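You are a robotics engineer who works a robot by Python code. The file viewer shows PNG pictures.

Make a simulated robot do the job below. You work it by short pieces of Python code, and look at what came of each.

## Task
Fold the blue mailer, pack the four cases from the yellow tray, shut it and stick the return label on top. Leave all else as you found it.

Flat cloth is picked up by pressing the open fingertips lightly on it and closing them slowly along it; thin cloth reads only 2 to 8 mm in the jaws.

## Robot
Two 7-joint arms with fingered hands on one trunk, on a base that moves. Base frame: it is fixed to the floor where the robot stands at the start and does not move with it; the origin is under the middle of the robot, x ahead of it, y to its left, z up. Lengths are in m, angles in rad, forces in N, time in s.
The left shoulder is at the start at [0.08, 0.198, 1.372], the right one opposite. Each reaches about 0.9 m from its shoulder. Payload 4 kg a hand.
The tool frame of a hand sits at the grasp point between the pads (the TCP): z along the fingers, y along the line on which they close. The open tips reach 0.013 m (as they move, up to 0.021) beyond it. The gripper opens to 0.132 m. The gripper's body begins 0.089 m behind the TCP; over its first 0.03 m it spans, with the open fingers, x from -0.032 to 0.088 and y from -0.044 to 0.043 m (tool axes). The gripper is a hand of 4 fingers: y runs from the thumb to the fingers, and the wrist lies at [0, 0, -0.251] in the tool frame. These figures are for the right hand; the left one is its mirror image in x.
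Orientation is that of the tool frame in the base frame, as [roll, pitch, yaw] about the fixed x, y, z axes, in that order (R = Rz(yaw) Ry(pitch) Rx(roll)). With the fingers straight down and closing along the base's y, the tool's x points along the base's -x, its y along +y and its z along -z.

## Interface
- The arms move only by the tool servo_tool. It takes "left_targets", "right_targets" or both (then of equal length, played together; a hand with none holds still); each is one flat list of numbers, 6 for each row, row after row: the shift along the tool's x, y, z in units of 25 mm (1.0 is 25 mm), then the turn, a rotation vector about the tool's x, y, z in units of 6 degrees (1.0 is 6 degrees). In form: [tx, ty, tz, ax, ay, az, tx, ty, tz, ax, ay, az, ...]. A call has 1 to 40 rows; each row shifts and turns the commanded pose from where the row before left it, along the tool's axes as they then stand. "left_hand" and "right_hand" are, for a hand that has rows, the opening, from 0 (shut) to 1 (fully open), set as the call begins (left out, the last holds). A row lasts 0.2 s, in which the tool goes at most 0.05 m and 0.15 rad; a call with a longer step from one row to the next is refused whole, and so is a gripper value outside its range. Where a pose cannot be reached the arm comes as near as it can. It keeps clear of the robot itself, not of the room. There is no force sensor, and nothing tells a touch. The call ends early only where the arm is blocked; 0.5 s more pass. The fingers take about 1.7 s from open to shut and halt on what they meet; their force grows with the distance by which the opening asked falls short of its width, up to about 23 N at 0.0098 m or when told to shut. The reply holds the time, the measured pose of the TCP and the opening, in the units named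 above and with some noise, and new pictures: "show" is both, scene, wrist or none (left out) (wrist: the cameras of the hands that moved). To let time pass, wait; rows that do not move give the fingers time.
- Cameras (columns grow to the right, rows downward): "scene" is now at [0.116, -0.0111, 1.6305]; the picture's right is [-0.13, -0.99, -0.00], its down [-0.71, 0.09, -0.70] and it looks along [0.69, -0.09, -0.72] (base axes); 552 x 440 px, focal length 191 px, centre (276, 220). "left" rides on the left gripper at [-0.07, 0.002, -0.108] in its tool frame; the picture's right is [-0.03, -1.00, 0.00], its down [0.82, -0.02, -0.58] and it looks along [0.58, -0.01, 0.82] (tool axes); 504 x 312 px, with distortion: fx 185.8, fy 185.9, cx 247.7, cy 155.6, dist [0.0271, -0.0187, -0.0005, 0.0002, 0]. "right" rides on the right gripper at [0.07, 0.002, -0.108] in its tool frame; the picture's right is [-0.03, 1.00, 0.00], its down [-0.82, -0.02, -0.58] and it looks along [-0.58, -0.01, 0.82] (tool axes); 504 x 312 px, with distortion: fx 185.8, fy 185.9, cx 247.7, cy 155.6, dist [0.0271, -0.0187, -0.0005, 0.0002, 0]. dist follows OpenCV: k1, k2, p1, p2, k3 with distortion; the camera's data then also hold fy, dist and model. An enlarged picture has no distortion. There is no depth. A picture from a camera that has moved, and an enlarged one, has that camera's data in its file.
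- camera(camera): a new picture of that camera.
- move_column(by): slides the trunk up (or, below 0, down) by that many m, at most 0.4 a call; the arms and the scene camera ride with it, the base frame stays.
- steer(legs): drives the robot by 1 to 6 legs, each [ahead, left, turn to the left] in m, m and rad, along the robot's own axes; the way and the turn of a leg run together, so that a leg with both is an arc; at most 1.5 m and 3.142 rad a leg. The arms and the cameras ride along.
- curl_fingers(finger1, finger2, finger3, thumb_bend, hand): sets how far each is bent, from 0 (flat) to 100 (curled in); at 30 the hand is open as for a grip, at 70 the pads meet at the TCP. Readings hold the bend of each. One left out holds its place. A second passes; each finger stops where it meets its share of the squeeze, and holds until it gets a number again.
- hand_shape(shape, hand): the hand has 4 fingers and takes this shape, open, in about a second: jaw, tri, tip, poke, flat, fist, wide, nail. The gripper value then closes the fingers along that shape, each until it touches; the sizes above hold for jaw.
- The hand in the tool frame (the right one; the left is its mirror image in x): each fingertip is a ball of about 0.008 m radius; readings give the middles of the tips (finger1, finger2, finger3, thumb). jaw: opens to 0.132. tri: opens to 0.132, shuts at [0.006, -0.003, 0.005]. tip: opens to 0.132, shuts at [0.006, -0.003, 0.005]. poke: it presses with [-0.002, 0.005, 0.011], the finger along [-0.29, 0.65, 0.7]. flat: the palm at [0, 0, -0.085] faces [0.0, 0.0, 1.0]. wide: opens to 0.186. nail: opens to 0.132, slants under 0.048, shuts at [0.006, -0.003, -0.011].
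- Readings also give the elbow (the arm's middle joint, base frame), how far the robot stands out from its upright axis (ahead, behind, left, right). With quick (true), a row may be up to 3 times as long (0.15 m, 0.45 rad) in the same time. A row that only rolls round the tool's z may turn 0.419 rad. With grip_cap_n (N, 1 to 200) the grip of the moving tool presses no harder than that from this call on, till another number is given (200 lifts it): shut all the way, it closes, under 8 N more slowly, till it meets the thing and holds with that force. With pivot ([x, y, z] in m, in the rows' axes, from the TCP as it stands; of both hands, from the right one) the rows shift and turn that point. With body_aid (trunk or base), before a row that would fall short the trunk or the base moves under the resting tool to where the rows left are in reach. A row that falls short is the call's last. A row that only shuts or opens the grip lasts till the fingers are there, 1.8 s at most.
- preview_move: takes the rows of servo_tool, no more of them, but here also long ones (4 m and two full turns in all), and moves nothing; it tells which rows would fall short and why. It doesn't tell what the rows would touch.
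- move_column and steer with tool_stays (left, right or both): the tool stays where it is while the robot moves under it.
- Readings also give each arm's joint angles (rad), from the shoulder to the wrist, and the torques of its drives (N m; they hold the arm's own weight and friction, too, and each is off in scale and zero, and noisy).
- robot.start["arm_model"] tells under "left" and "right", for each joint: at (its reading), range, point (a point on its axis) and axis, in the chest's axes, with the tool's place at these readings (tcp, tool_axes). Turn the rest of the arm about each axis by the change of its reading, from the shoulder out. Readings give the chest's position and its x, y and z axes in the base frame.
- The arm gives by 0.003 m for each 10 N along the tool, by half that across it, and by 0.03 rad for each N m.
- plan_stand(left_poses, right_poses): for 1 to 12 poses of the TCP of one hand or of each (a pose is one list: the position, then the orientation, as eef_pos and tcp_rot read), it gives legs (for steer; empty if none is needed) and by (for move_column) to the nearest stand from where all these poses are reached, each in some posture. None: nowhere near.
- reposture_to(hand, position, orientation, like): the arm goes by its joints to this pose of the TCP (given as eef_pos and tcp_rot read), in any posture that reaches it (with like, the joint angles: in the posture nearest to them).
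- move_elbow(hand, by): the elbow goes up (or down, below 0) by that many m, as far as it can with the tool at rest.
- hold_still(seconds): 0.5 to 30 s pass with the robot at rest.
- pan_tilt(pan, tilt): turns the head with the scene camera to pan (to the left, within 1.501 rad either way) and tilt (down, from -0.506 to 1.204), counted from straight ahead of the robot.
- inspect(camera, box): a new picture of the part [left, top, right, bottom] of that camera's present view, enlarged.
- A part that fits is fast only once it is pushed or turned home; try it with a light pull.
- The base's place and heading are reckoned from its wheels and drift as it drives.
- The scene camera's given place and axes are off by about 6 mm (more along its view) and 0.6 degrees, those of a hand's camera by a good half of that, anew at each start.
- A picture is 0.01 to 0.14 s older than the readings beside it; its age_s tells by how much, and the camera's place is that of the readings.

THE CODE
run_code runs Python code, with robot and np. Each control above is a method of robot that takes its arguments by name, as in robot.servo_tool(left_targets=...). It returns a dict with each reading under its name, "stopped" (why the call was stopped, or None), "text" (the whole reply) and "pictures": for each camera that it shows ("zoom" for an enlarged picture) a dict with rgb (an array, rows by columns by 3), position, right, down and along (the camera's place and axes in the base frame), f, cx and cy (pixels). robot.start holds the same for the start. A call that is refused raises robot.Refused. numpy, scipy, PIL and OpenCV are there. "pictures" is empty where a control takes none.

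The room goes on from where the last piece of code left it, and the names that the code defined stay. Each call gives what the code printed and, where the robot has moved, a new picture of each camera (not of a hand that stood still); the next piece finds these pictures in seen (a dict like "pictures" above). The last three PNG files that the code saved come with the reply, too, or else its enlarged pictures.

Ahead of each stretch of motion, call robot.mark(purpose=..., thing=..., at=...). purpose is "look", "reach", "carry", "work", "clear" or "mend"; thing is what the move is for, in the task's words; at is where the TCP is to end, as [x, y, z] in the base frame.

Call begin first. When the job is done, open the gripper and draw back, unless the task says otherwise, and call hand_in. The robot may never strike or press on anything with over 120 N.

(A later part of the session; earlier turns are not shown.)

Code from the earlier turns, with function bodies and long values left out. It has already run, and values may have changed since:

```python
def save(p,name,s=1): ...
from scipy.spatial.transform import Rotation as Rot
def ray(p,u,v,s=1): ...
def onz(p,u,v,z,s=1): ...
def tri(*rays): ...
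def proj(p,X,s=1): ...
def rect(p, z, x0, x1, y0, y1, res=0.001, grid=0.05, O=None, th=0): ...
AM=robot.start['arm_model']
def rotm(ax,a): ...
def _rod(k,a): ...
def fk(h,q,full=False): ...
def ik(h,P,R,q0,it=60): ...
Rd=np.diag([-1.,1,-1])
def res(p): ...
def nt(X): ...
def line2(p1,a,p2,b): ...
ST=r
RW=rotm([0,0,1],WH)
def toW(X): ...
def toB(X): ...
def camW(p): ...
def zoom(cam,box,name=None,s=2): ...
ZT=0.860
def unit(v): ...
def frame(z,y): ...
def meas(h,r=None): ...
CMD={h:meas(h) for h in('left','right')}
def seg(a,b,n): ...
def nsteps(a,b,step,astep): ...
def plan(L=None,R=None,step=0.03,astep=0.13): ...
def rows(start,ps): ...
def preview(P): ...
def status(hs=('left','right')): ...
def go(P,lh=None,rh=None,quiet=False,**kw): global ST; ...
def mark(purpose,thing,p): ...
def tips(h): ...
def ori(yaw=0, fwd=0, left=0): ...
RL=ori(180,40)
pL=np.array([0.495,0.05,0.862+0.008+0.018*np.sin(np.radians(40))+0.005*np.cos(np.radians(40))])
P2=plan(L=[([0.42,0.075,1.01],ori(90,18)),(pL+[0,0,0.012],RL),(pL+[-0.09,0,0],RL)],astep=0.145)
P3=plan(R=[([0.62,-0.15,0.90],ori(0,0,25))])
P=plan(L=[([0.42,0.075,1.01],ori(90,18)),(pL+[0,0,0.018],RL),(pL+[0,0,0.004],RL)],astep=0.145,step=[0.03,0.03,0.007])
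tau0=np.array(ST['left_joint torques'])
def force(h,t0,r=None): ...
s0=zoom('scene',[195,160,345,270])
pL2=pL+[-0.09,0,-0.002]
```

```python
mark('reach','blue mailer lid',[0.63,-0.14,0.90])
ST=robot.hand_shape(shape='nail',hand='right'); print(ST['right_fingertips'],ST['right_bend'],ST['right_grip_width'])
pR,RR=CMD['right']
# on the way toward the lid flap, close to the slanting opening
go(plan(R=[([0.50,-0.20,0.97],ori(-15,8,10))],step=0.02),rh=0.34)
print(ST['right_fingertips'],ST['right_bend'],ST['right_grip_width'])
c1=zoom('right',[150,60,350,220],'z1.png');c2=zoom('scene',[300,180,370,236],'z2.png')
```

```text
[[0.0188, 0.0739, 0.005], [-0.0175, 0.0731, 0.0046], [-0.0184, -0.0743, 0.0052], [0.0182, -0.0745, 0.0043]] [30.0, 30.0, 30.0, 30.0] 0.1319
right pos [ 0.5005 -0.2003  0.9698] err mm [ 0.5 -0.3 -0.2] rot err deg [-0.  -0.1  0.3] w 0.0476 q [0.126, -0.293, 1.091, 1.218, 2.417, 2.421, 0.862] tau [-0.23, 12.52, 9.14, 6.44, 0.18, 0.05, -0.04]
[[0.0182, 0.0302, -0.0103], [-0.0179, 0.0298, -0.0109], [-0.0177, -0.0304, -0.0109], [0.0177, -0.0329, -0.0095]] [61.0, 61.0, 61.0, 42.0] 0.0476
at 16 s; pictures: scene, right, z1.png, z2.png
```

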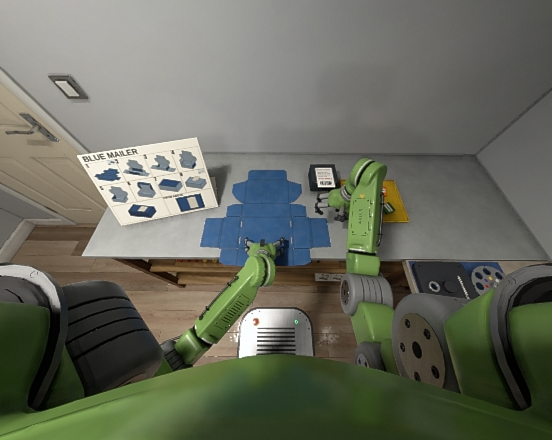

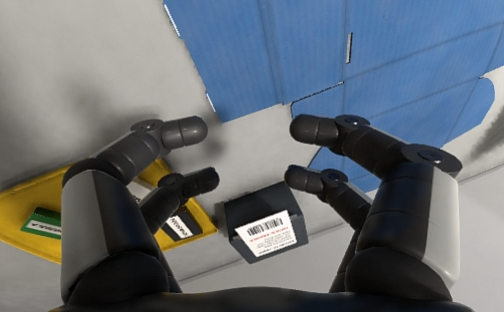

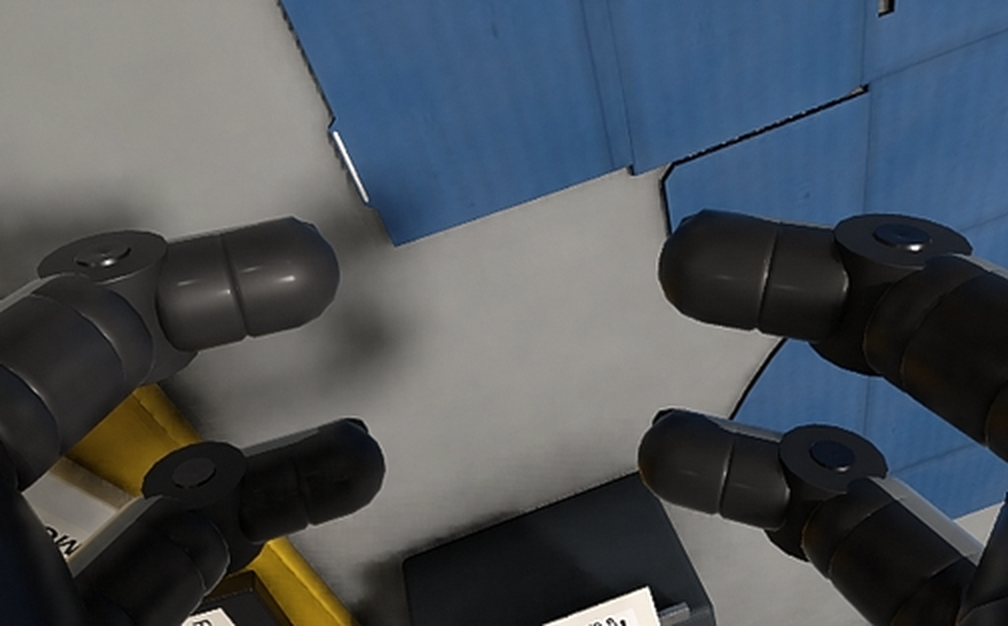

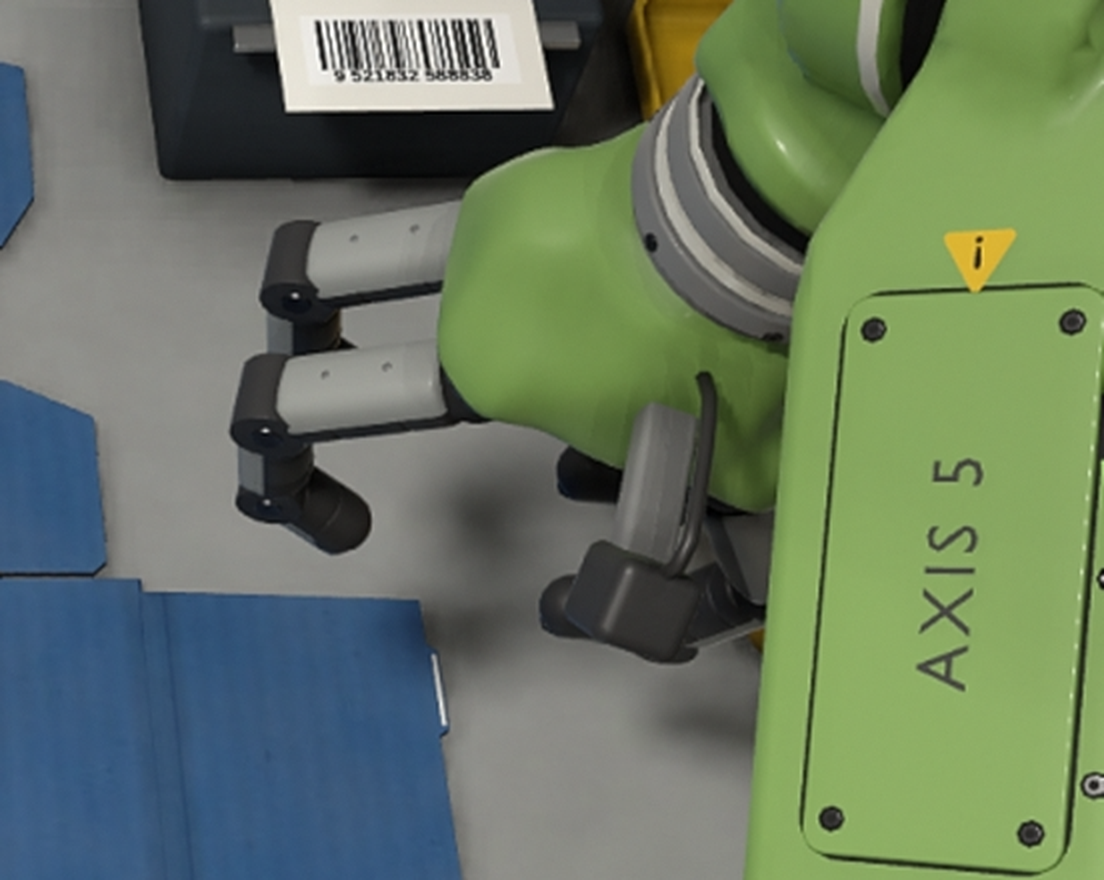

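```python
c3=zoom('right',[275,155,345,200],'z1.png');c4=zoom('right',[150,155,230,205],'z2.png')
c5=zoom('left',[30,150,150,210],'z3.png')
p,R=meas('right')
for nm,uv in(('dipT',(103,256)),('dipF',(900,237))):
    o,d=ray(c1,*uv,2);o=R.T@(o-p);d=R.T@d
    for xx in(0.028,0.030): print(nm,o+d*(xx-o[0])/d[0])
print('dip',R.T@(tri(ray(c1,900,237,2),ray(c2,267,507,2))[0]-p))
p0=camW(seen['right']);o,d=ray(p0,421,157);o=R.T@(o-p);d=R.T@d;print('pip',o+d*(0.031-o[0])/d[0])
```

```text
dipT [ 0.028  -0.0505 -0.0194]
dipT [ 0.03   -0.0479 -0.0236]
dipF [ 0.028   0.0558 -0.0195]
dipF [ 0.03    0.0533 -0.0237]
dip [ 0.0329  0.0496 -0.03  ]
pip [ 0.031   0.0622 -0.0561]
at 16 s; pictures: z1.png, z2.png, z3.png
```

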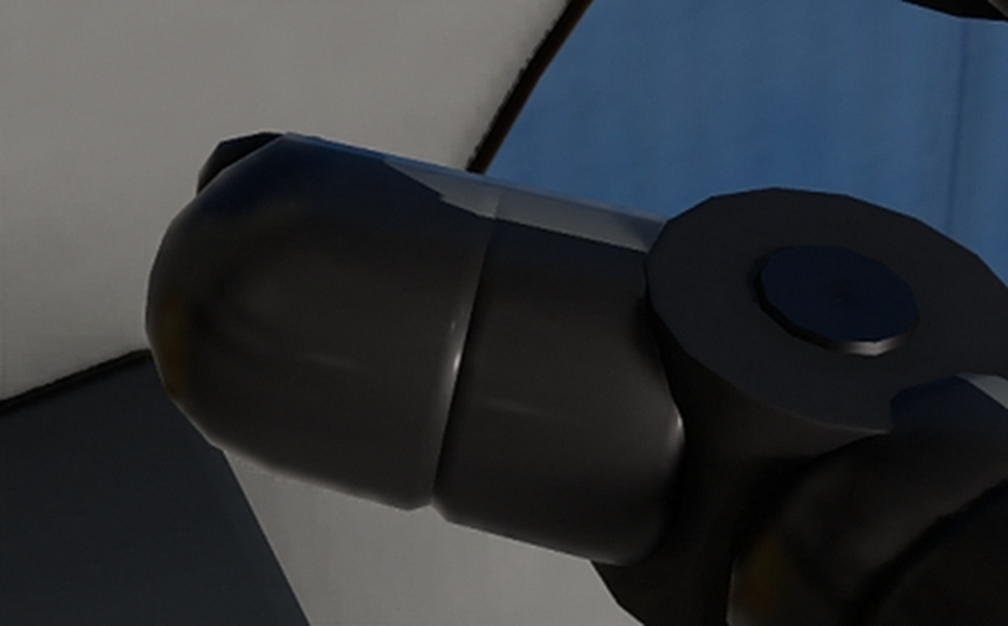

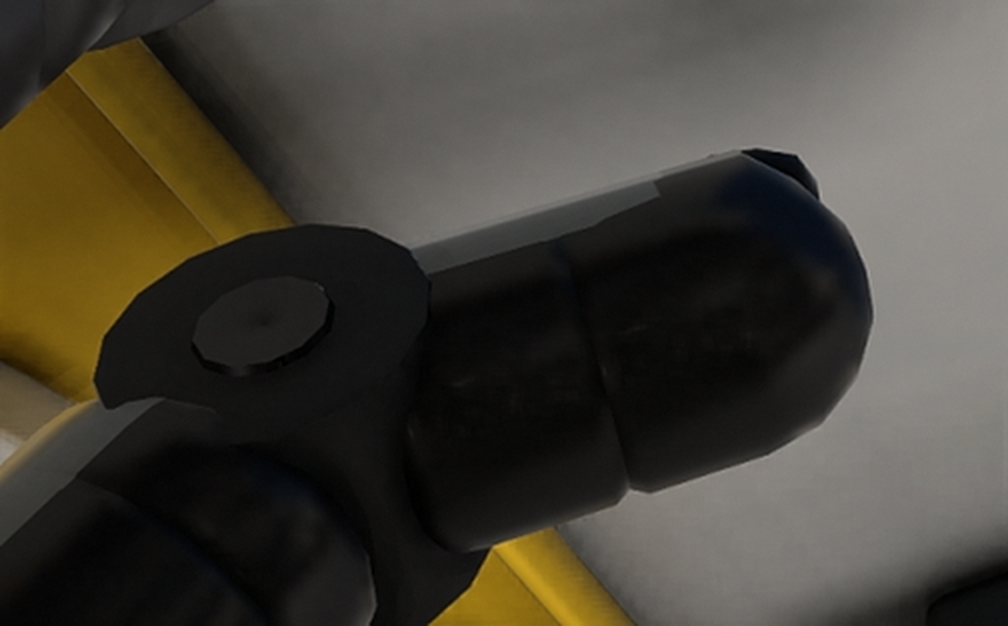

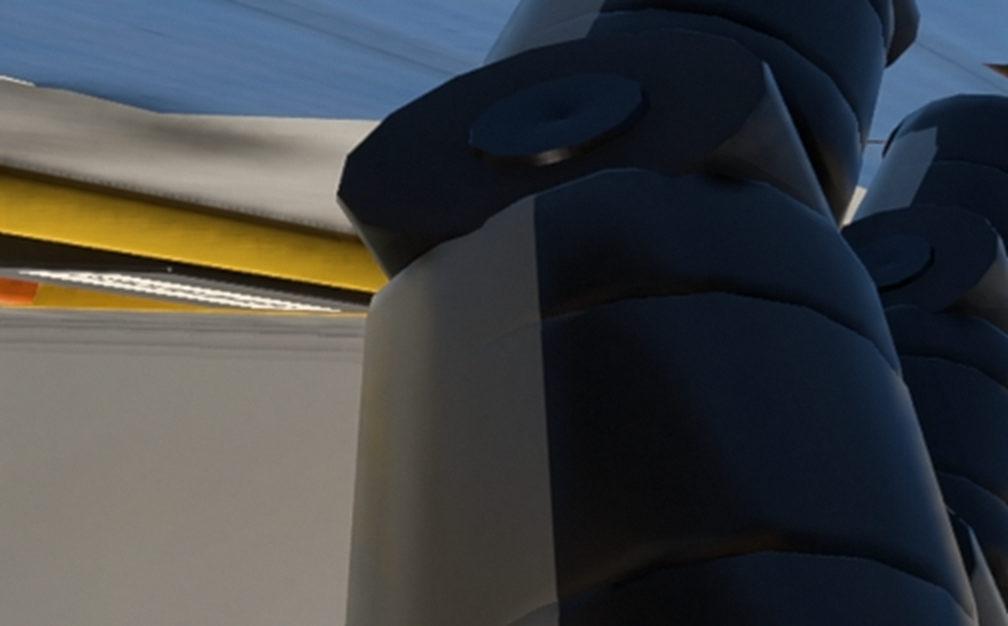

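```python
pL3=np.array([0.49,0.05,pL[2]])
mark('reach','blue mailer',pL3)
go(plan(L=[(pL2+[0.01,0,0.012],RL),(pL3+[-0.01,0,0.010],RL),(pL3+[0,0,-0.006],RL)],step=[0.012,0.03,0.008]));print('F',force('left',tau0),ST['left_fingertips'])
pL4=pL3+[-0.035,0,-0.006]
mark('carry','blue mailer',pL4)
go(plan(L=[(pL4,RL)],step=0.007));print('F',force('left',tau0),ST['left_fingertips'])
s1=zoom('scene',[190,170,350,300]);save(rect(s1,0.862,0.24,0.82,-0.32,0.36,0.0006,0.05),'z1.png')
```

```text
left pos [0.4889 0.049  0.8867] err mm [-1.1 -1.   7.3] rot err deg [-0.2  0.  -0.2] w 0.1318 q [-0.546, -0.295, 0.276, 1.829, 2.368, 1.431, 1.73] tau [-0.24, 1.88, 4.17, 3.29, 0.47, 0.24, 0.01]
F [-3.6675  1.1464 10.7255] [[-0.0184, 0.0757, 0.0046], [0.018, 0.0735, 0.0053], [0.0183, -0.0739, 0.0046], [-0.0183, -0.0764, 0.0057]]
left pos [0.4582 0.0483 0.8867] err mm [ 3.2 -1.7  7.3] rot err deg [ 0.  -0.6 -0.3] w 0.1313 q [-0.618, -0.38, 0.276, 1.906, 2.316, 1.443, 1.798] tau [-1.51, -2.36, 0.73, 1.71, 1.18, 1.88, 0.17]
F [ 5.5236 -0.8582 11.4347] [[-0.017, 0.0744, 0.0052], [0.018, 0.0735, 0.0053], [0.0183, -0.0739, 0.0046], [-0.0183, -0.0743, 0.0049]]
at 20 s; pictures: scene, right, left, z1.png
```

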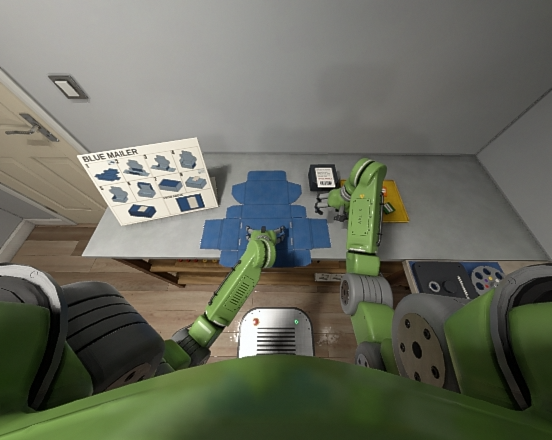

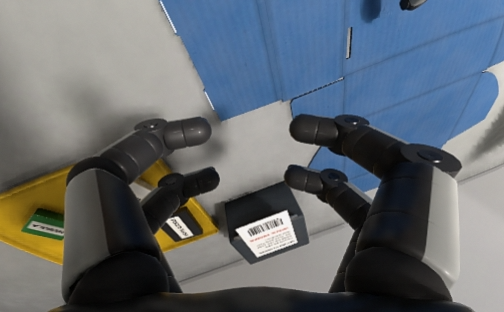

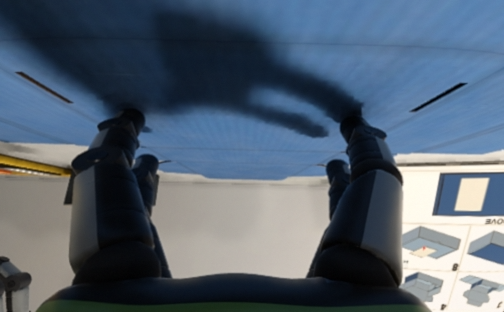

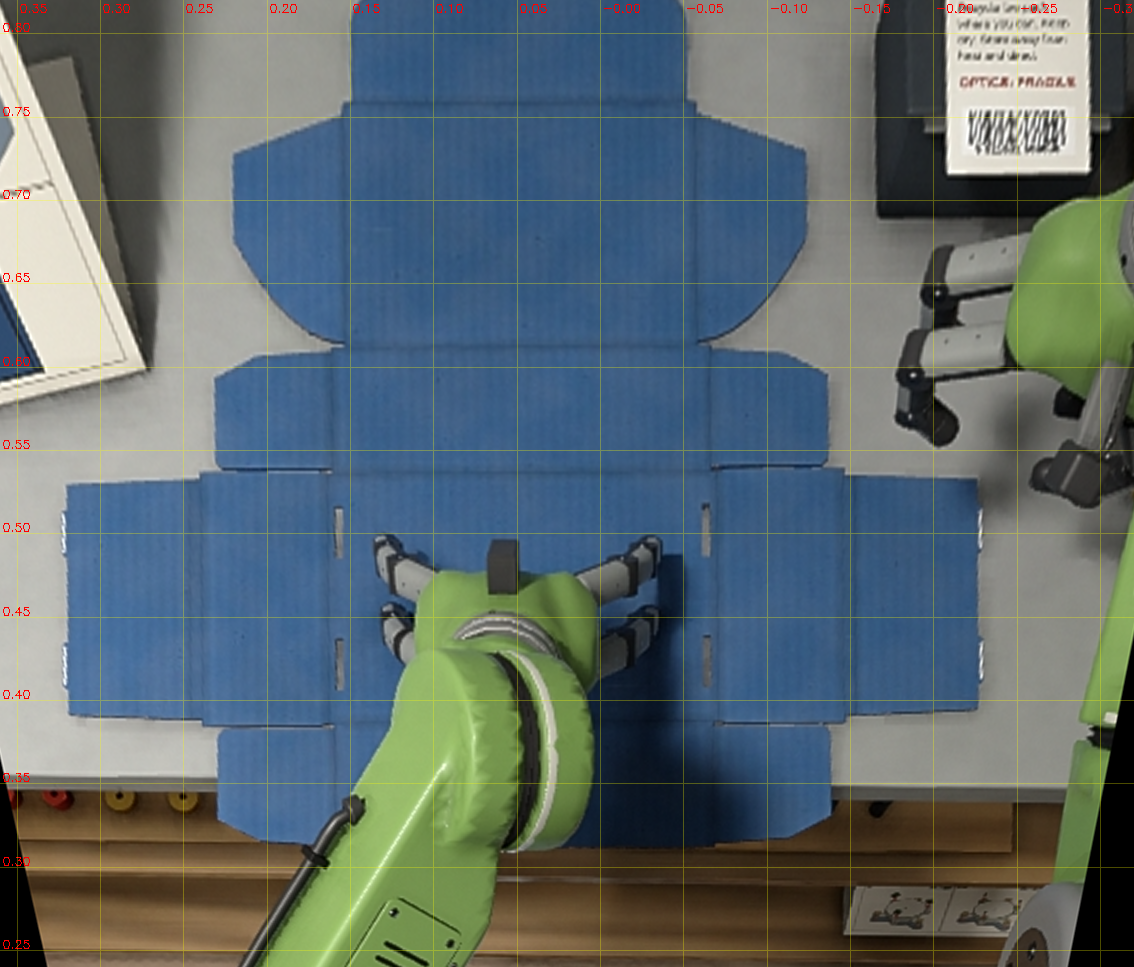

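```python
def tiltori(yaw,tilt,roll=0):
    R=rotm([0,0,1],np.radians(yaw))@rotm([1,0,0],np.radians(tilt))@rotm([0,1,0],np.radians(roll))@Rd
    return R
FT=np.array(ST['right_fingertips']);print(FT)
yawN=-35;RN=tiltori(yawN,26,2.5);print(RN,(FT@RN.T))
dN=np.array([-np.sin(np.radians(yawN)),np.cos(np.radians(yawN)),0])
mid=(FT[2]+FT[3])/2
edge=np.array([0.654,-0.1085,0])
def nailpose(e,back,h,R=None,d=None):
    R=RN if R is None else R; d=dN if d is None else d
    c=np.array([e[0],e[1],ZT+0.0085+h])-d*back
    return (c-R@mid,R)
w=nailpose(edge,0.016,0.016)
P=plan(R=[(w[0]+[-0.03,-0.01,0.035],RN),w],step=[0.025,0.012]);preview(P)
mark('reach','blue mailer lid',w[0]);go(P);print(tips('right'))
c1=zoom('right',[110,60,330,220],'z1.png');save(rect(c1,0.862,0.58,0.75,-0.19,-0.02,0.0002,0.01),'z2.png')
```

```text
[[ 0.0182  0.0302 -0.0103]
 [-0.0179  0.0298 -0.0109]
 [-0.0177 -0.0304 -0.0109]
 [ 0.0181 -0.0302 -0.01  ]]
[[-0.8293  0.5155  0.2155]
 [ 0.5574  0.7362  0.3838]
 [ 0.0392  0.4384 -0.8979]] [[-0.0017  0.0284  0.0232]
 [ 0.0279  0.0078  0.0221]
 [-0.0033 -0.0364 -0.0042]
 [-0.0327 -0.016  -0.0035]]
11 rows: right hand would fall short: row 7, 8, 9, 10, 11 (row 7: joint 5 at its end (1 is at the shoulder); short by 0.008 m and 0.017 rad; another posture of the arm reaches the last pose; with body_aid the robot looks for a place from which the rows are in reach)
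right fingertips at the last pose, as now bent (base frame): [[0.958, -0.108, 0.913], [0.99, -0.123, 0.911], [0.967, -0.171, 0.885], [0.934, -0.156, 0.886]]
right pos [ 0.6263 -0.1088  0.9233] err mm [-36.6 -13.4  34.9] rot err deg [-0.5 -0.   0.8] w 0.0425 q [0.017, 0.346, 0.314, 1.194, 2.88, 1.99, 1.545] tau [-0.33, 20.12, 9.66, 5.95, 0.3, 0.05, -0.14]
[[ 0.6242 -0.0802  0.9462]
 [ 0.654  -0.1004  0.9454]
 [ 0.6234 -0.1453  0.9194]
 [ 0.5938 -0.1252  0.9199]]
at 22 s; pictures: scene, right, z1.png, z2.png
```

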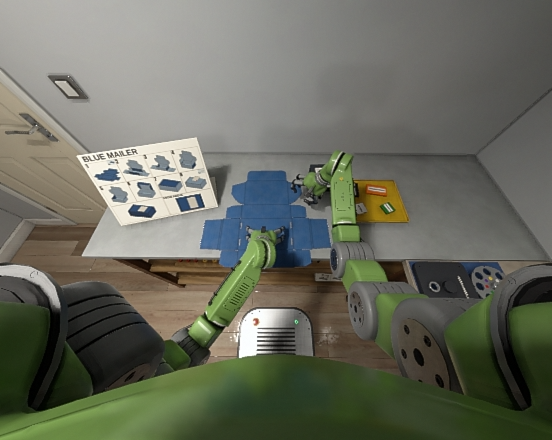

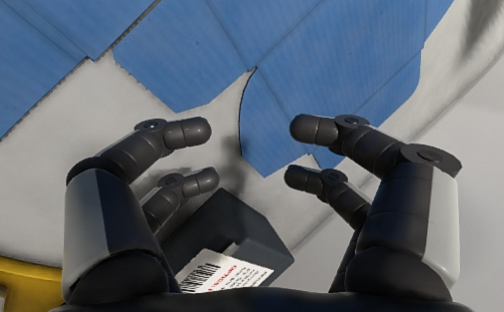

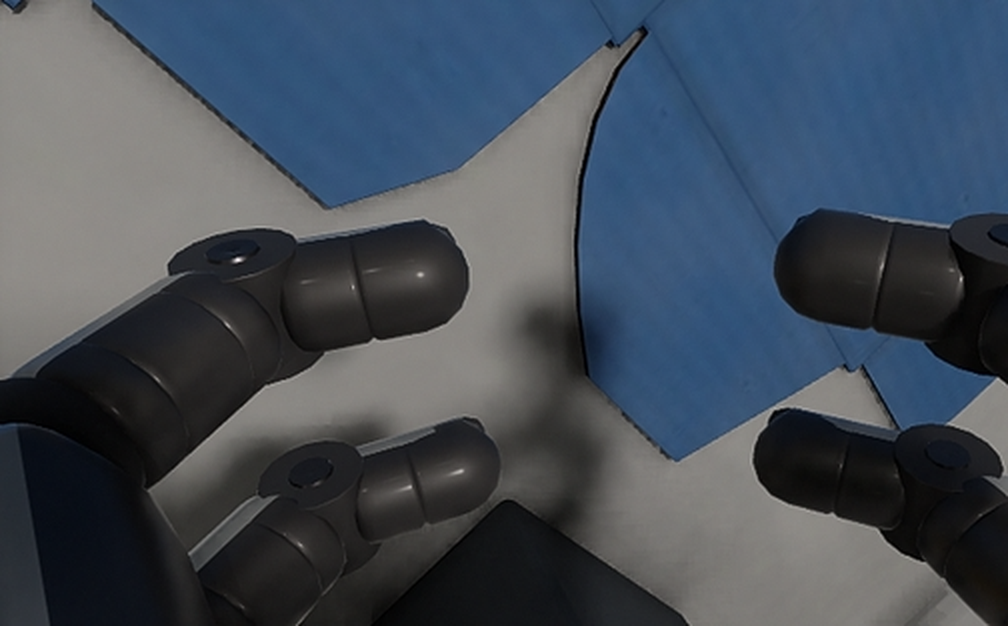

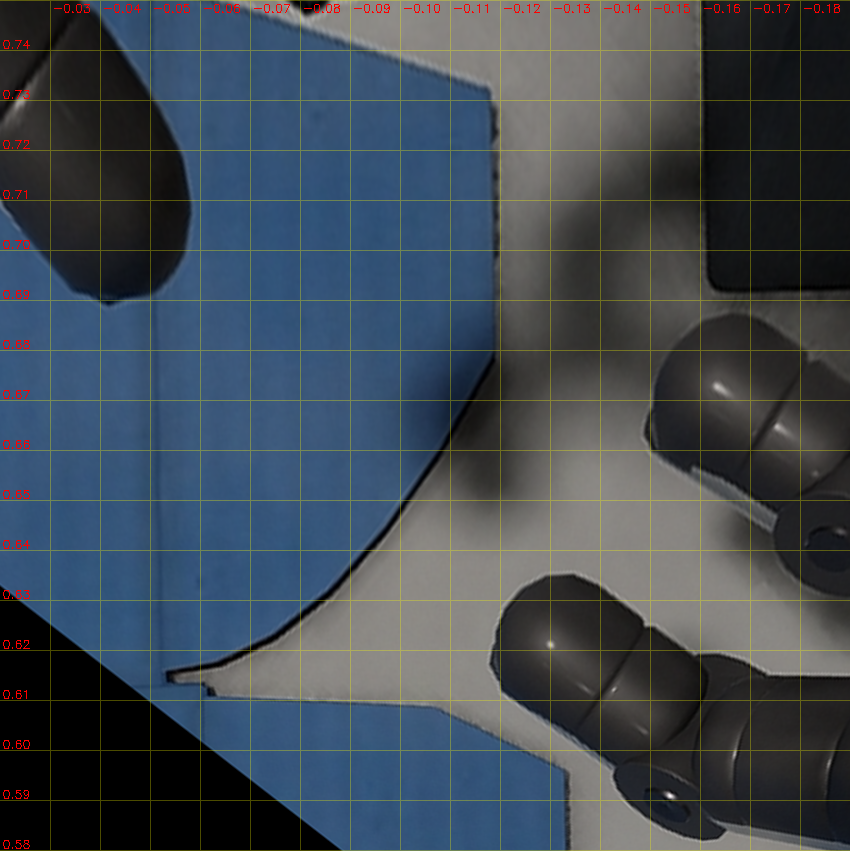

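```python
print(ST['text'][-500:])
def chestW(r=None):
    r=r or ST;return toW(r['chest position'])
def ikW(h,p,R,q0,dz=0): return ik(h,np.array(p)-chestW()-[0,0,dz],R,q0,it=120)
def best(h,p,R,br,dz=0,n=10):
    rng=np.random.default_rng(0);lo,hi=np.array(AM[h]['range']).T;out=[]
    for k in range(n):
        q0=np.array([0,rng.uniform(-0.6,1.0),rng.uniform(0,1.4),rng.uniform(0.3,2.2),1.57+br*rng.uniform(0,1),br*rng.uniform(1,2.5),rng.uniform(-2,2)])
        q,e=ikW(h,p,R,q0,dz)
        if e<1e-3 and q[5]*br>0 and q[4]>-1.5: out.append((min(np.min((q-lo)[4:]),np.min((hi-q)[4:])),q))
    return max(out,key=lambda t:t[0]) if out else None
tests={'nail lid':([0.667,-0.09,0.873],RN),'lid45':([0.62,-0.03,0.96],ori(0,10,55)),'lid120':([0.50,-0.03,0.93],ori(0,0,60)),'nail side':([0.46,-0.195,0.873],tiltori(0,26)),'side push':([0.46,-0.06,0.95],ori(0,0,45)),'vert':([0.46,-0.065,0.90],ori(0,0,0)),'out':([0.46,-0.05,0.90],ori(0,0,-25)),'front':([0.32,0.0,0.85],ori(0,50,20)),'label':([0.68,-0.23,0.93],ori(90,60,0)),'label2':([0.68,-0.23,0.93],ori(-90,60,0)),'case':([0.68,-0.43,0.88],ori(0,15,0))}
for k,(p,R) in tests.items():
    print(k);
    for br in(1,-1):
        b=best('right',p,R,br);print('   ',br,None if b is None else (round(b[0],2),np.round(b[1],2)))
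```

```text
hand out of reach, approached as far as the arm can: row 7 (row 7: joint 5 at its end (1 is at the shoulder); short by 0.008 m and 0.017 rad)
right joints allow a turn about the tool's z of: [1.396, -4.538]
trunk travel left (down, up): [-0.781, 0.059]
robot x, y, heading: [0.2944, -0.1447, 0.157]
stands out: [0.677, 0.275, 0.312, 0.275]
chest position: [0.2966, -0.142, 1.371]
chest axes: [[0.988, 0.1547, -0.0015], [-0.1547, 0.988, 0.0004], [0.0015, -0.0002, 1.0]]
head pan, tilt: [-0.002, 1.051]
nail lid
    1 None
    -1 (np.float64(1.32), array([-0.02,  0.44,  0.51,  0.57,  0.86, -1.55, -0.57]))
lid45
    1 None
    -1 (np.float64(1.11), array([ 0.08,  0.2 ,  0.75,  0.62,  1.51, -1.75, -1.07]))
lid120
    1 None
    -1 (np.float64(0.86), array([ 0.13, -0.16,  1.  ,  0.64,  1.7 , -2.  , -1.05]))
nail side
    1 (np.float64(0.27), array([0.28, 0.14, 0.05, 1.66, 2.59, 2.55, 0.42]))
    -1 (np.float64(0.64), array([ 0.28, -0.3 ,  1.01,  0.95,  1.23, -2.22, -1.  ]))
side push
    1 None
    -1 (np.float64(0.73), array([ 0.11, -0.46,  1.28,  0.85,  1.53, -2.13, -0.84]))
vert
    1 (np.float64(0.55), array([-0.33, -0.27,  1.03,  1.06,  2.31,  2.29,  1.07]))
    -1 (np.float64(0.62), array([-0.33, -0.31,  1.11,  0.99,  0.81, -2.25, -0.43]))
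out
    1 (np.float64(0.45), array([-0.59, -0.07,  1.03,  0.69,  1.84,  2.41,  1.16]))
    -1 (np.float64(0.44), array([-0.59, -0.06,  1.02,  0.71,  0.55, -2.42, -0.14]))
front
    1 (np.float64(0.06), array([-1.25, -0.44, -0.26,  2.17,  1.94,  1.22,  2.94]))
    -1 (np.float64(1.74), array([-1.25, -0.99,  0.77,  1.56, -0.63, -1.12,  0.57]))
label
    1 None
    -1 (np.float64(0.23), array([ 0.09, -0.39,  1.59,  0.03,  0.45, -0.24,  2.77]))
label2
    1 None
    -1 (np.float64(2.2), array([ 0.09, -0.23,  0.75,  1.09,  0.32, -0.66, -0.  ]))
case
    1 (np.float64(0.04), array([ 0.42,  0.96, -0.17,  0.71,  2.82,  1.49,  0.7 ]))
    -1 (np.float64(1.41), array([ 0.41,  0.86,  0.07,  0.53,  0.53, -1.45, -1.59]))
at 22 s; pictures: none, as the robot has not moved
```

```python
CMD['right']=meas('right')
qn=np.array(ST['right_joint angles'])
def follow(h,ps,q):
    for p,R in ps: q,e=ikW(h,p,R,q)
    return q,e
A=(np.array([0.58,-0.14,1.04]),RN)
qa,e=follow('right',seg(CMD['right'],A,8),qn);print(qa,e)
Bp=(np.array([0.60,-0.13,1.03]),RN)
qb=best('right',*Bp,-1)[1];print(qb)
for s_ in np.linspace(0,1,9):
    p,R=fk('right',qa+(qb-qa)*s_);print(np.round(p+chestW(),3),np.round(R[:,2],2))
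qe=follow('right',seg(Bp,w,8),qb);print(qe)
```

```text
[0.0933 0.1825 0.632  1.3764 2.5576 2.5625 1.2663] 9.521153655452076e-06
[ 0.0677 -0.0118  1.2291  0.7211  1.1482 -2.1297 -0.1954]
[ 0.58 -0.14  1.04] [ 0.22  0.38 -0.9 ]
[ 0.657 -0.275  1.05 ] [ 0.5  -0.16 -0.85]
[ 0.711 -0.37   1.145] [ 0.7  -0.54 -0.47]
[ 0.745 -0.377  1.273] [ 0.82 -0.57  0.05]
[ 0.762 -0.294  1.363] [ 0.88 -0.25  0.41]
[ 0.762 -0.168  1.366] [0.87 0.25 0.43]
[ 0.738 -0.069  1.276] [0.77 0.64 0.07]
[ 0.682 -0.052  1.14 ] [ 0.54  0.7  -0.47]
[ 0.6  -0.13  1.03] [ 0.22  0.38 -0.9 ]
(array([-0.0059,  0.377 ,  0.6312,  0.5407,  0.8762, -1.5894, -0.5459]), np.float64(1.4064709311756132e-05))
at 22 s; pictures: none, as the robot has not moved
```

```python
Bp=(np.array([0.62,-0.13,1.0]),RN)
qb=best('right',*Bp,-1)[1]
for A in [(np.array([0.62,-0.15,1.03]),ori(-20,50,0)),(np.array([0.64,-0.15,1.02]),ori(-10,55,-5)),(np.array([0.6,-0.15,1.0]),ori(-10,45,-5))]:
    qa,e=follow('right',seg(CMD['right'],A,10),qn);print(qa,e)
    pts=np.array([fk('right',qa+(qb-qa)*s_)[0]+chestW() for s_ in np.linspace(0,1,11)]);print(np.round(pts[::2],3))
    preview(plan(R=[A]))
```

```text
[-0.1288 -0.098   0.4316  1.8058  2.5975  1.5138  1.5921] 4.099251691402872e-06
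[[ 0.62  -0.15   1.03 ]
 [ 0.704 -0.234  1.176]
 [ 0.727 -0.18   1.301]
 [ 0.725 -0.06   1.287]
 [ 0.697 -0.018  1.141]
 [ 0.62  -0.13   1.   ]]
7 rows: every row is in reach
right fingertips at the last pose, as now bent (base frame): [[0.911, -0.164, 1.032], [0.935, -0.173, 1.058], [0.931, -0.23, 1.043], [0.908, -0.222, 1.016]]
[-0.1613 -0.0798  0.3779  1.7541  2.5721  1.3095  1.4922] 5.828164444109888e-06
[[ 0.64  -0.15   1.02 ]
 [ 0.715 -0.207  1.171]
 [ 0.73  -0.143  1.281]
 [ 0.722 -0.037  1.259]
 [ 0.691 -0.014  1.124]
 [ 0.62  -0.13   1.   ]]
9 rows: every row is in reach
right fingertips at the last pose, as now bent (base frame): [[0.928, -0.163, 1.014], [0.949, -0.164, 1.043], [0.952, -0.224, 1.04], [0.933, -0.223, 1.01]]
[-0.1752 -0.132   0.4441  1.7797  2.4836  1.5808  1.3883] 4.931230728287141e-06
[[ 0.6   -0.15   1.   ]
 [ 0.697 -0.227  1.152]
 [ 0.728 -0.171  1.282]
 [ 0.727 -0.053  1.273]
 [ 0.697 -0.016  1.134]
 [ 0.62  -0.13   1.   ]]
8 rows: every row is in reach
right fingertips at the last pose, as now bent (base frame): [[0.888, -0.17, 0.996], [0.914, -0.17, 1.022], [0.916, -0.229, 1.02], [0.891, -0.229, 0.994]]
at 22 s; pictures: scene
```

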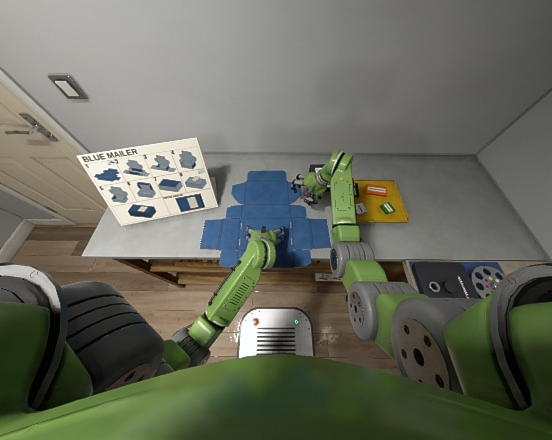

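```python
def go(P,lh=None,rh=None,quiet=False,check=True,**kw):
    global ST
    n=len(next(iter(P.values())));k=int(np.ceil(n/40));sz=int(np.ceil(n/k))
    if check:
        idx=list(range(k-1,n,k))
        if idx[-1]!=n-1: idx.append(n-1)
        t=robot.preview_move(**{h+'_targets':rows(CMD[h],[v[i] for i in idx[-40:]]) for h,v in P.items()})['text']
        if 'every row is in reach' not in t: raise RuntimeError(t[:600])
    for i in range(0,n,sz):
        a={h+'_targets':rows(CMD[h],v[i:i+sz]) for h,v in P.items()}
        if lh is not None and i==0:a['left_hand']=float(lh)
        if rh is not None and i==0:a['right_hand']=float(rh)
        ST=robot.servo_tool(**a,**kw)
        for h,v in P.items(): CMD[h]=v[i:i+sz][-1]
        if ST['stopped'] or 'out of reach' in ST['text']:
            print('STOPPED',ST['stopped'],[l for l in ST['text'].split('\n') if 'reach' in l or 'block' in l]);status();raise RuntimeError('stopped')
    if not quiet: status(list(P))
    return True
def repost(h,p,R,like):
    global ST
    ST=robot.reposture_to(hand=h,position=[float(v) for v in toB(p)],orientation=[float(v) for v in Rot.from_matrix(RW@R).as_euler('xyz')],like=[float(v) for v in like])
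    CMD[h]=(np.array(p,float),R);status([h])
mark('reach','blue mailer lid',Bp[0])
A=(np.array([0.62,-0.15,1.05]),ori(-15,55,0))
go(plan(R=[A],astep=0.145))
try: repost('right',*Bp,qb)
except robot.Refused as e: print('refused',e)
```

```text
right pos [ 0.6205 -0.151   1.0501] err mm [ 0.5 -1.   0.1] rot err deg [-0.  -0.1  0.3] w 0.0425 q [-0.127, -0.131, 0.431, 1.861, 2.628, 1.422, 1.532] tau [-0.17, 11.61, 7.59, 7.0, -0.06, -0.77, -0.08]
right pos [ 0.6205 -0.1302  0.9982] err mm [ 0.5 -0.2 -1.8] rot err deg [ 0.  -0.1 -0.3] w 0.0425 q [0.066, 0.154, 0.871, 0.916, 1.147, -2.126, -0.195] tau [-0.24, 19.75, 9.81, 6.16, 0.28, 0.33, -0.06]
at 29 s; pictures: scene, right
```

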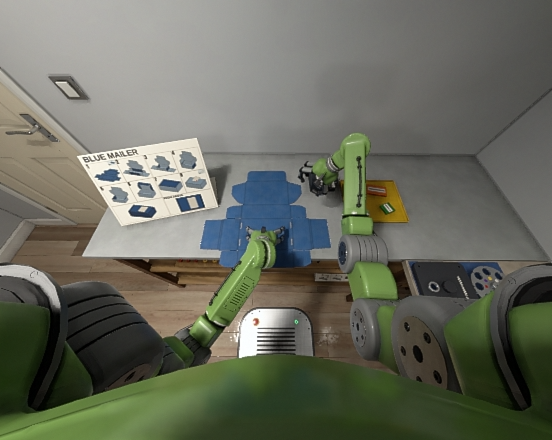

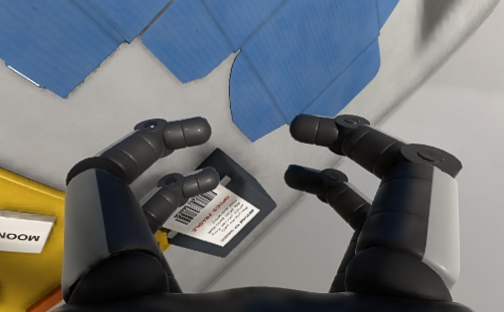

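```python
yawN=-33.5;RN=tiltori(yawN,26,1.5);dN=np.array([-np.sin(np.radians(yawN)),np.cos(np.radians(yawN)),0])
edge=np.array([0.657,-0.105,0])
w1=nailpose(edge,0.018,0.02);w2=nailpose(edge,0.014,0.004)
mark('reach','blue mailer lid',w2[0])
go(plan(R=[w1,w2],step=[0.025,0.008]));print(tips('right'));tauR=np.array(ST['right_joint torques'])
go(plan(R=[nailpose(edge,0.013,-0.001)],step=0.0025));print(tips('right'),force('right',tauR),ST['right_fingertips'])
c1=zoom('right',[140,85,260,215],'z1.png')
```

```text
right pos [ 0.6664 -0.0894  0.8773] err mm [-0.4  0.7  0.9] rot err deg [-0.3 -0.1  0.2] w 0.0425 q [-0.021, 0.445, 0.428, 0.7, 0.869, -1.6, -0.546] tau [0.0, 22.71, 9.87, 6.45, 0.24, 0.39, -0.04]
[[ 0.6637 -0.0607  0.9001]
 [ 0.6938 -0.0807  0.8998]
 [ 0.6639 -0.1259  0.8735]
 [ 0.6341 -0.1061  0.8735]]
right pos [ 0.6693 -0.0908  0.8751] err mm [ 2.  -1.5  3.7] rot err deg [-0.1  0.1 -0.1] w 0.0429 q [-0.021, 0.469, 0.408, 0.677, 0.864, -1.585, -0.553] tau [-0.37, 19.69, 7.66, 4.7, 0.2, 0.41, -0.16]
[[ 0.6669 -0.0621  0.898 ]
 [ 0.6968 -0.0823  0.8975]
 [ 0.6666 -0.1273  0.8712]
 [ 0.6368 -0.1078  0.8728]] [-1.566  -2.0448  5.7558] [[0.0182, 0.0302, -0.0103], [-0.0179, 0.0298, -0.0109], [-0.0177, -0.0304, -0.0109], [0.018, -0.03, -0.0115]]
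at 32 s; pictures: scene, right, z1.png
```

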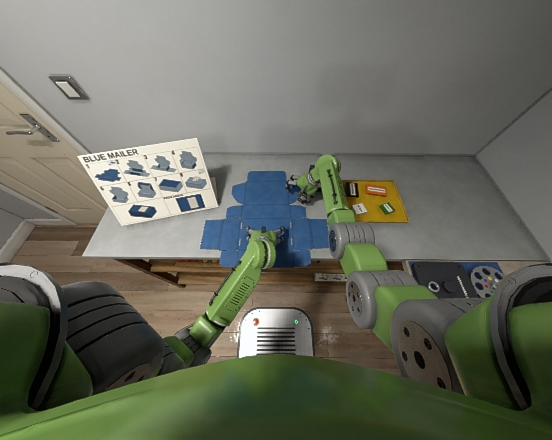

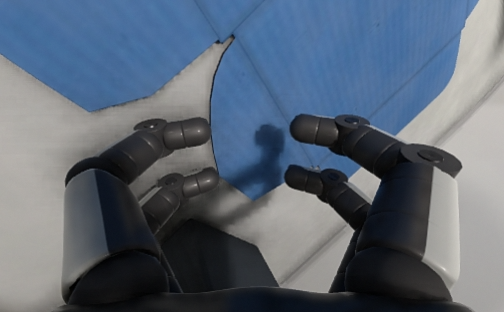

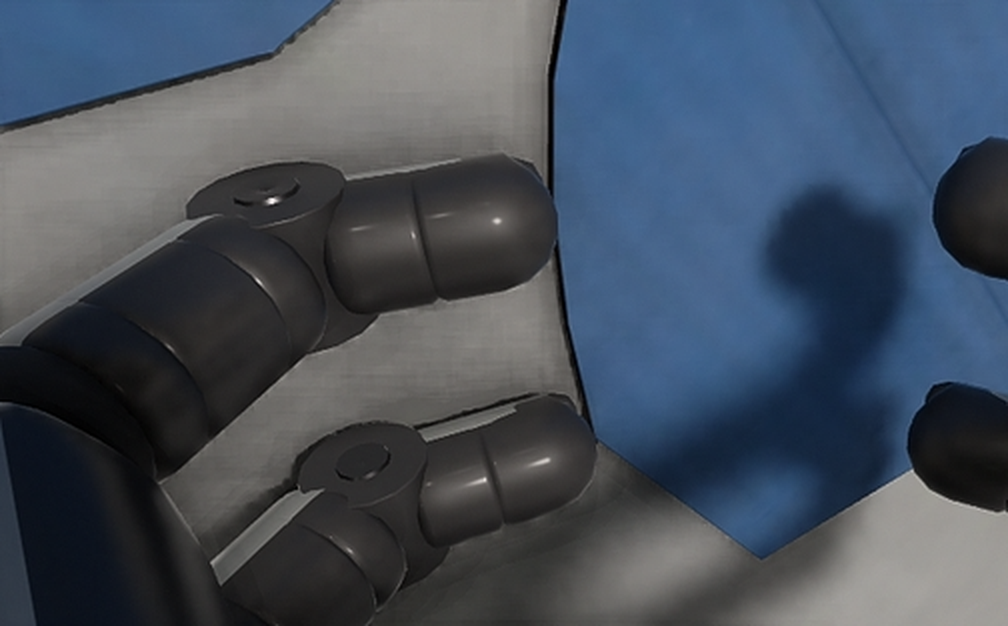

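```python
for z in(0.860,0.862,0.864,0.866):print(z,onz(c1,597,440,z,2),onz(c1,763,558,z,2),onz(c1,274,52,z,2),onz(c1,556,200,z,2))
c2=zoom('right',[180,105,240,160],'z1.png');c3=zoom('right',[185,150,245,200],'z2.png')
c4=zoom('left',[140,140,220,200],'z3.png')
```

```text
0.86 [ 0.6833 -0.1212  0.86  ] [ 0.7372 -0.1196  0.86  ] [ 0.6088 -0.1084  0.86  ] [ 0.6459 -0.0975  0.86  ]
0.862 [ 0.6817 -0.1206  0.862 ] [ 0.7346 -0.119   0.862 ] [ 0.6084 -0.1081  0.862 ] [ 0.6449 -0.0974  0.862 ]
0.864 [ 0.68   -0.1201  0.864 ] [ 0.732  -0.1185  0.864 ] [ 0.608  -0.1078  0.864 ] [ 0.6439 -0.0973  0.864 ]
0.866 [ 0.6783 -0.1196  0.866 ] [ 0.7294 -0.118   0.866 ] [ 0.6076 -0.1075  0.866 ] [ 0.6429 -0.0972  0.866 ]
at 32 s; pictures: z1.png, z2.png, z3.png
```

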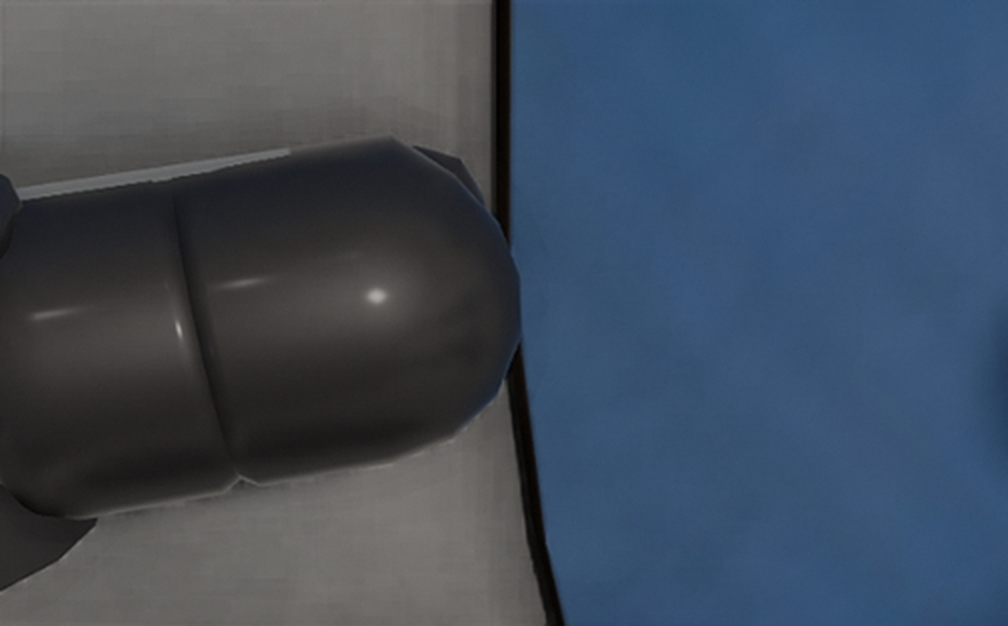

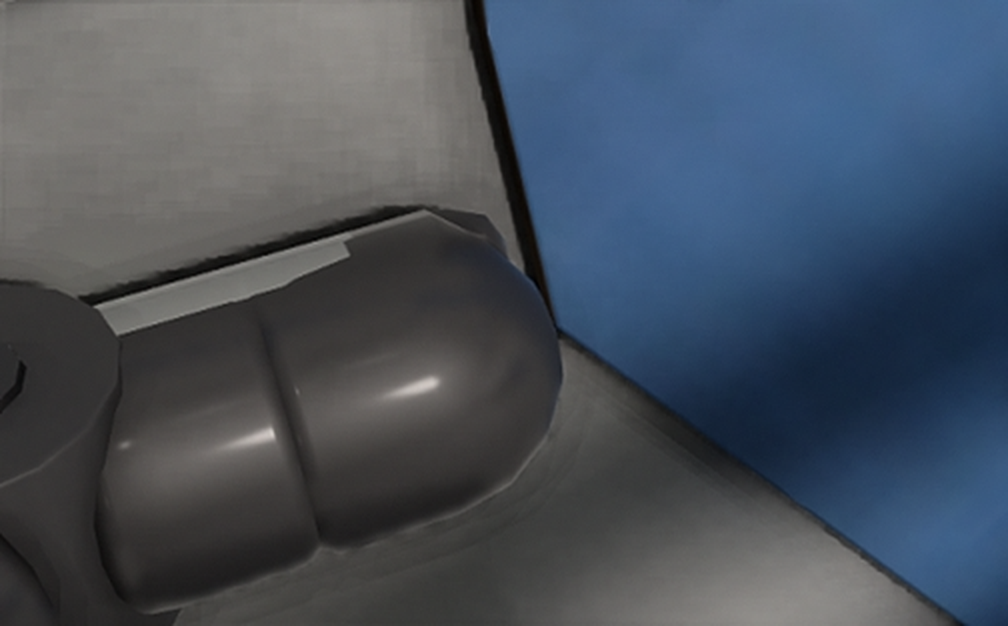

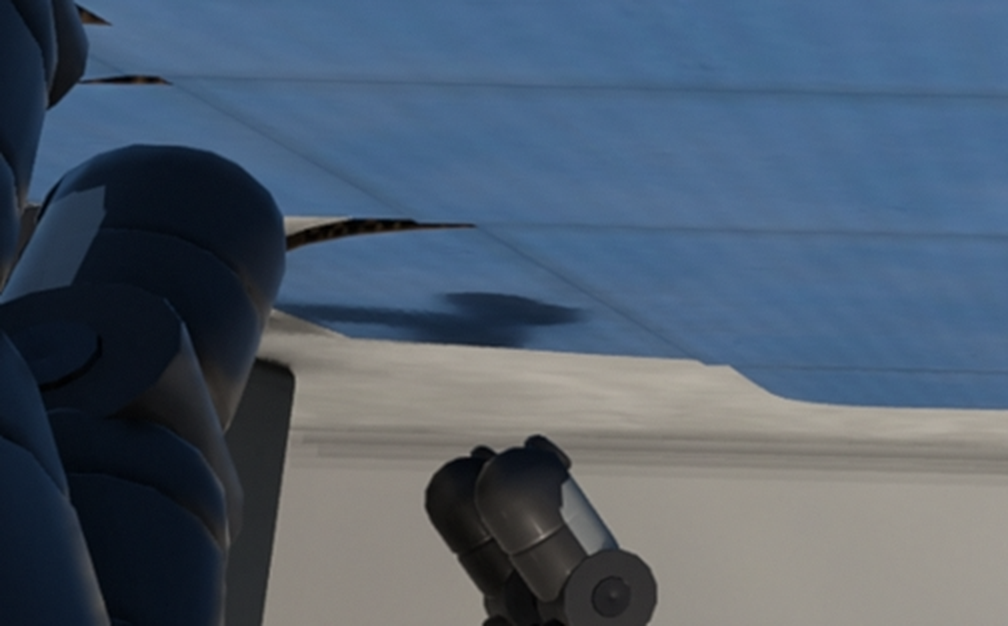

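```python
RN=tiltori(yawN,26,-0.7)
w=nailpose(edge,0.001,0.0005)
mark('work','blue mailer lid',w[0])
go(plan(R=[nailpose(edge,0.010,0.0),w],step=0.003));print(tips('right'),force('right',tauR),ST['right_fingertips'])
c2=zoom('right',[170,100,270,200],'z1.png');c4=zoom('left',[140,140,220,200],'z3.png')
```

```text
right pos [ 0.6747 -0.0791  0.8748] err mm [0.5 0.4 1.9] rot err deg [-0.3  0.3 -0. ] w 0.0435 q [-0.049, 0.469, 0.405, 0.688, 0.817, -1.541, -0.538] tau [-1.09, 18.94, 7.93, 5.13, 0.41, 0.67, -0.12]
[[ 0.6721 -0.0499  0.897 ]
 [ 0.7018 -0.0705  0.8977]
 [ 0.6716 -0.1156  0.8717]
 [ 0.6415 -0.096   0.8711]] [-3.0347 -3.4162  7.0217] [[0.0182, 0.0302, -0.0103], [-0.0179, 0.0298, -0.0109], [-0.0177, -0.0304, -0.0109], [0.0182, -0.0309, -0.0109]]
at 34 s; pictures: scene, right, z1.png, z3.png
```

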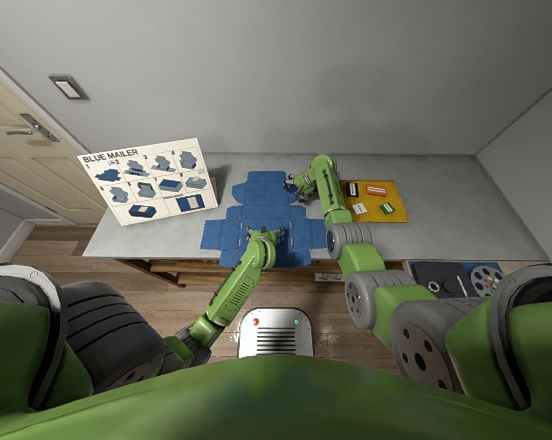

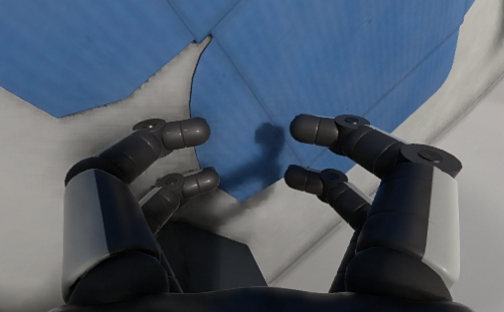

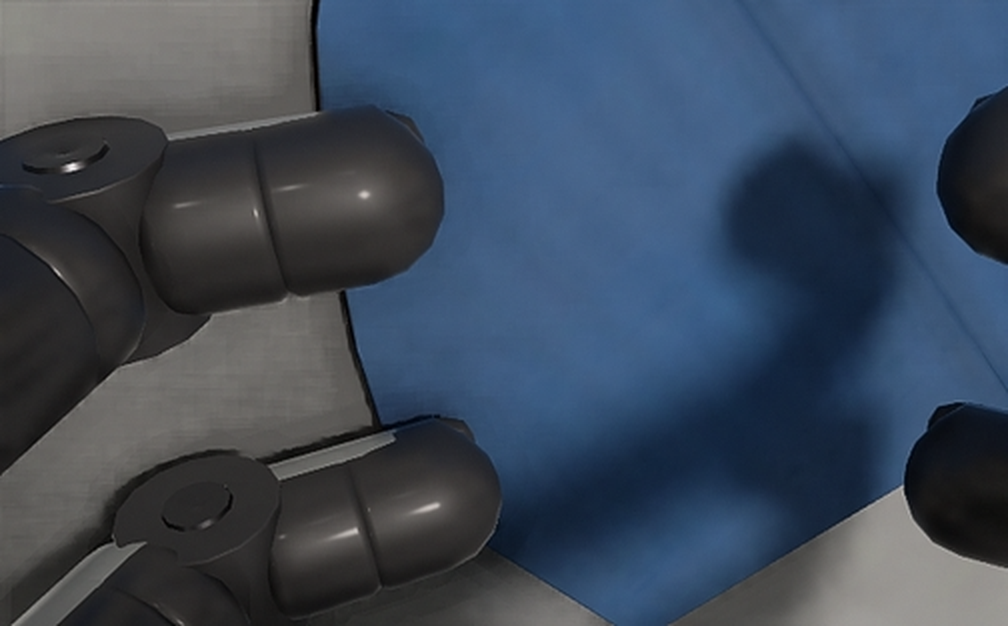

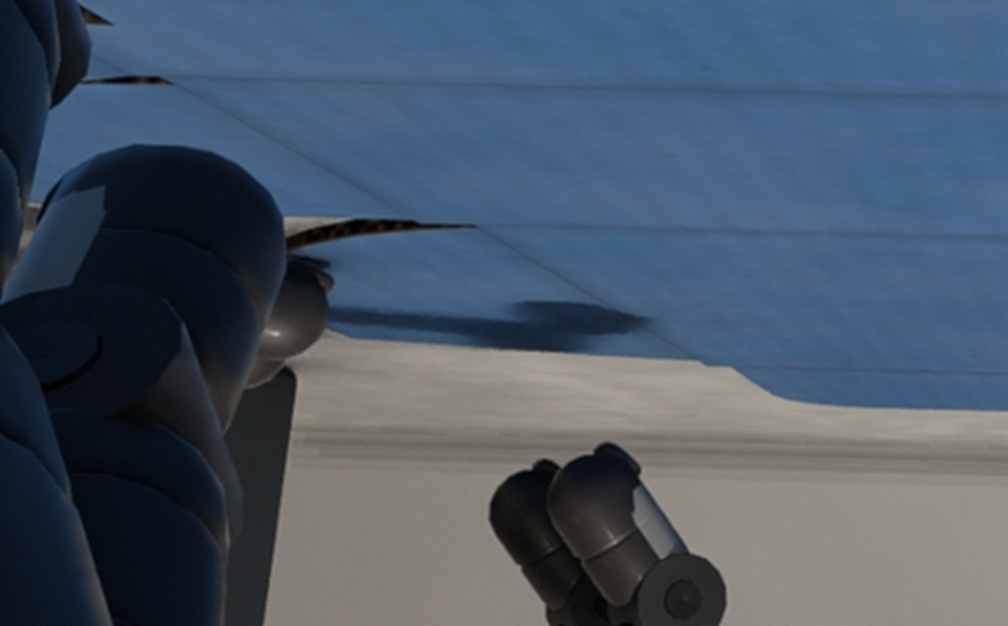

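```python
RN=tiltori(yawN,13,0.5)
w=nailpose(edge,0.012,-0.002)
mark('mend','blue mailer lid',w[0])
go(plan(R=[nailpose(edge,0.013,0.007),w],step=[0.008,0.003]));print(tips('right'),force('right',tauR),ST['right_fingertips'])
c2=zoom('right',[170,100,270,200],'z1.png')
```

```text
right pos [ 0.6676 -0.0886  0.8634] err mm [-0.5 -0.1  0.3] rot err deg [ 0.1  0.1 -0.2] w 0.0433 q [-0.105, 0.639, 0.325, 0.525, 0.667, -1.618, -0.424] tau [-0.65, 24.9, 9.08, 5.64, 0.04, 0.27, -0.15]
[[ 0.6675 -0.056   0.8805]
 [ 0.6973 -0.0764  0.8805]
 [ 0.6646 -0.1251  0.8669]
 [ 0.6353 -0.1054  0.8682]] [ 0.3699  0.7839 -1.0889] [[0.0182, 0.0302, -0.0103], [-0.0179, 0.0298, -0.0109], [-0.0177, -0.0304, -0.0109], [0.0176, -0.03, -0.0117]]
at 35 s; pictures: scene, right, z1.png
```

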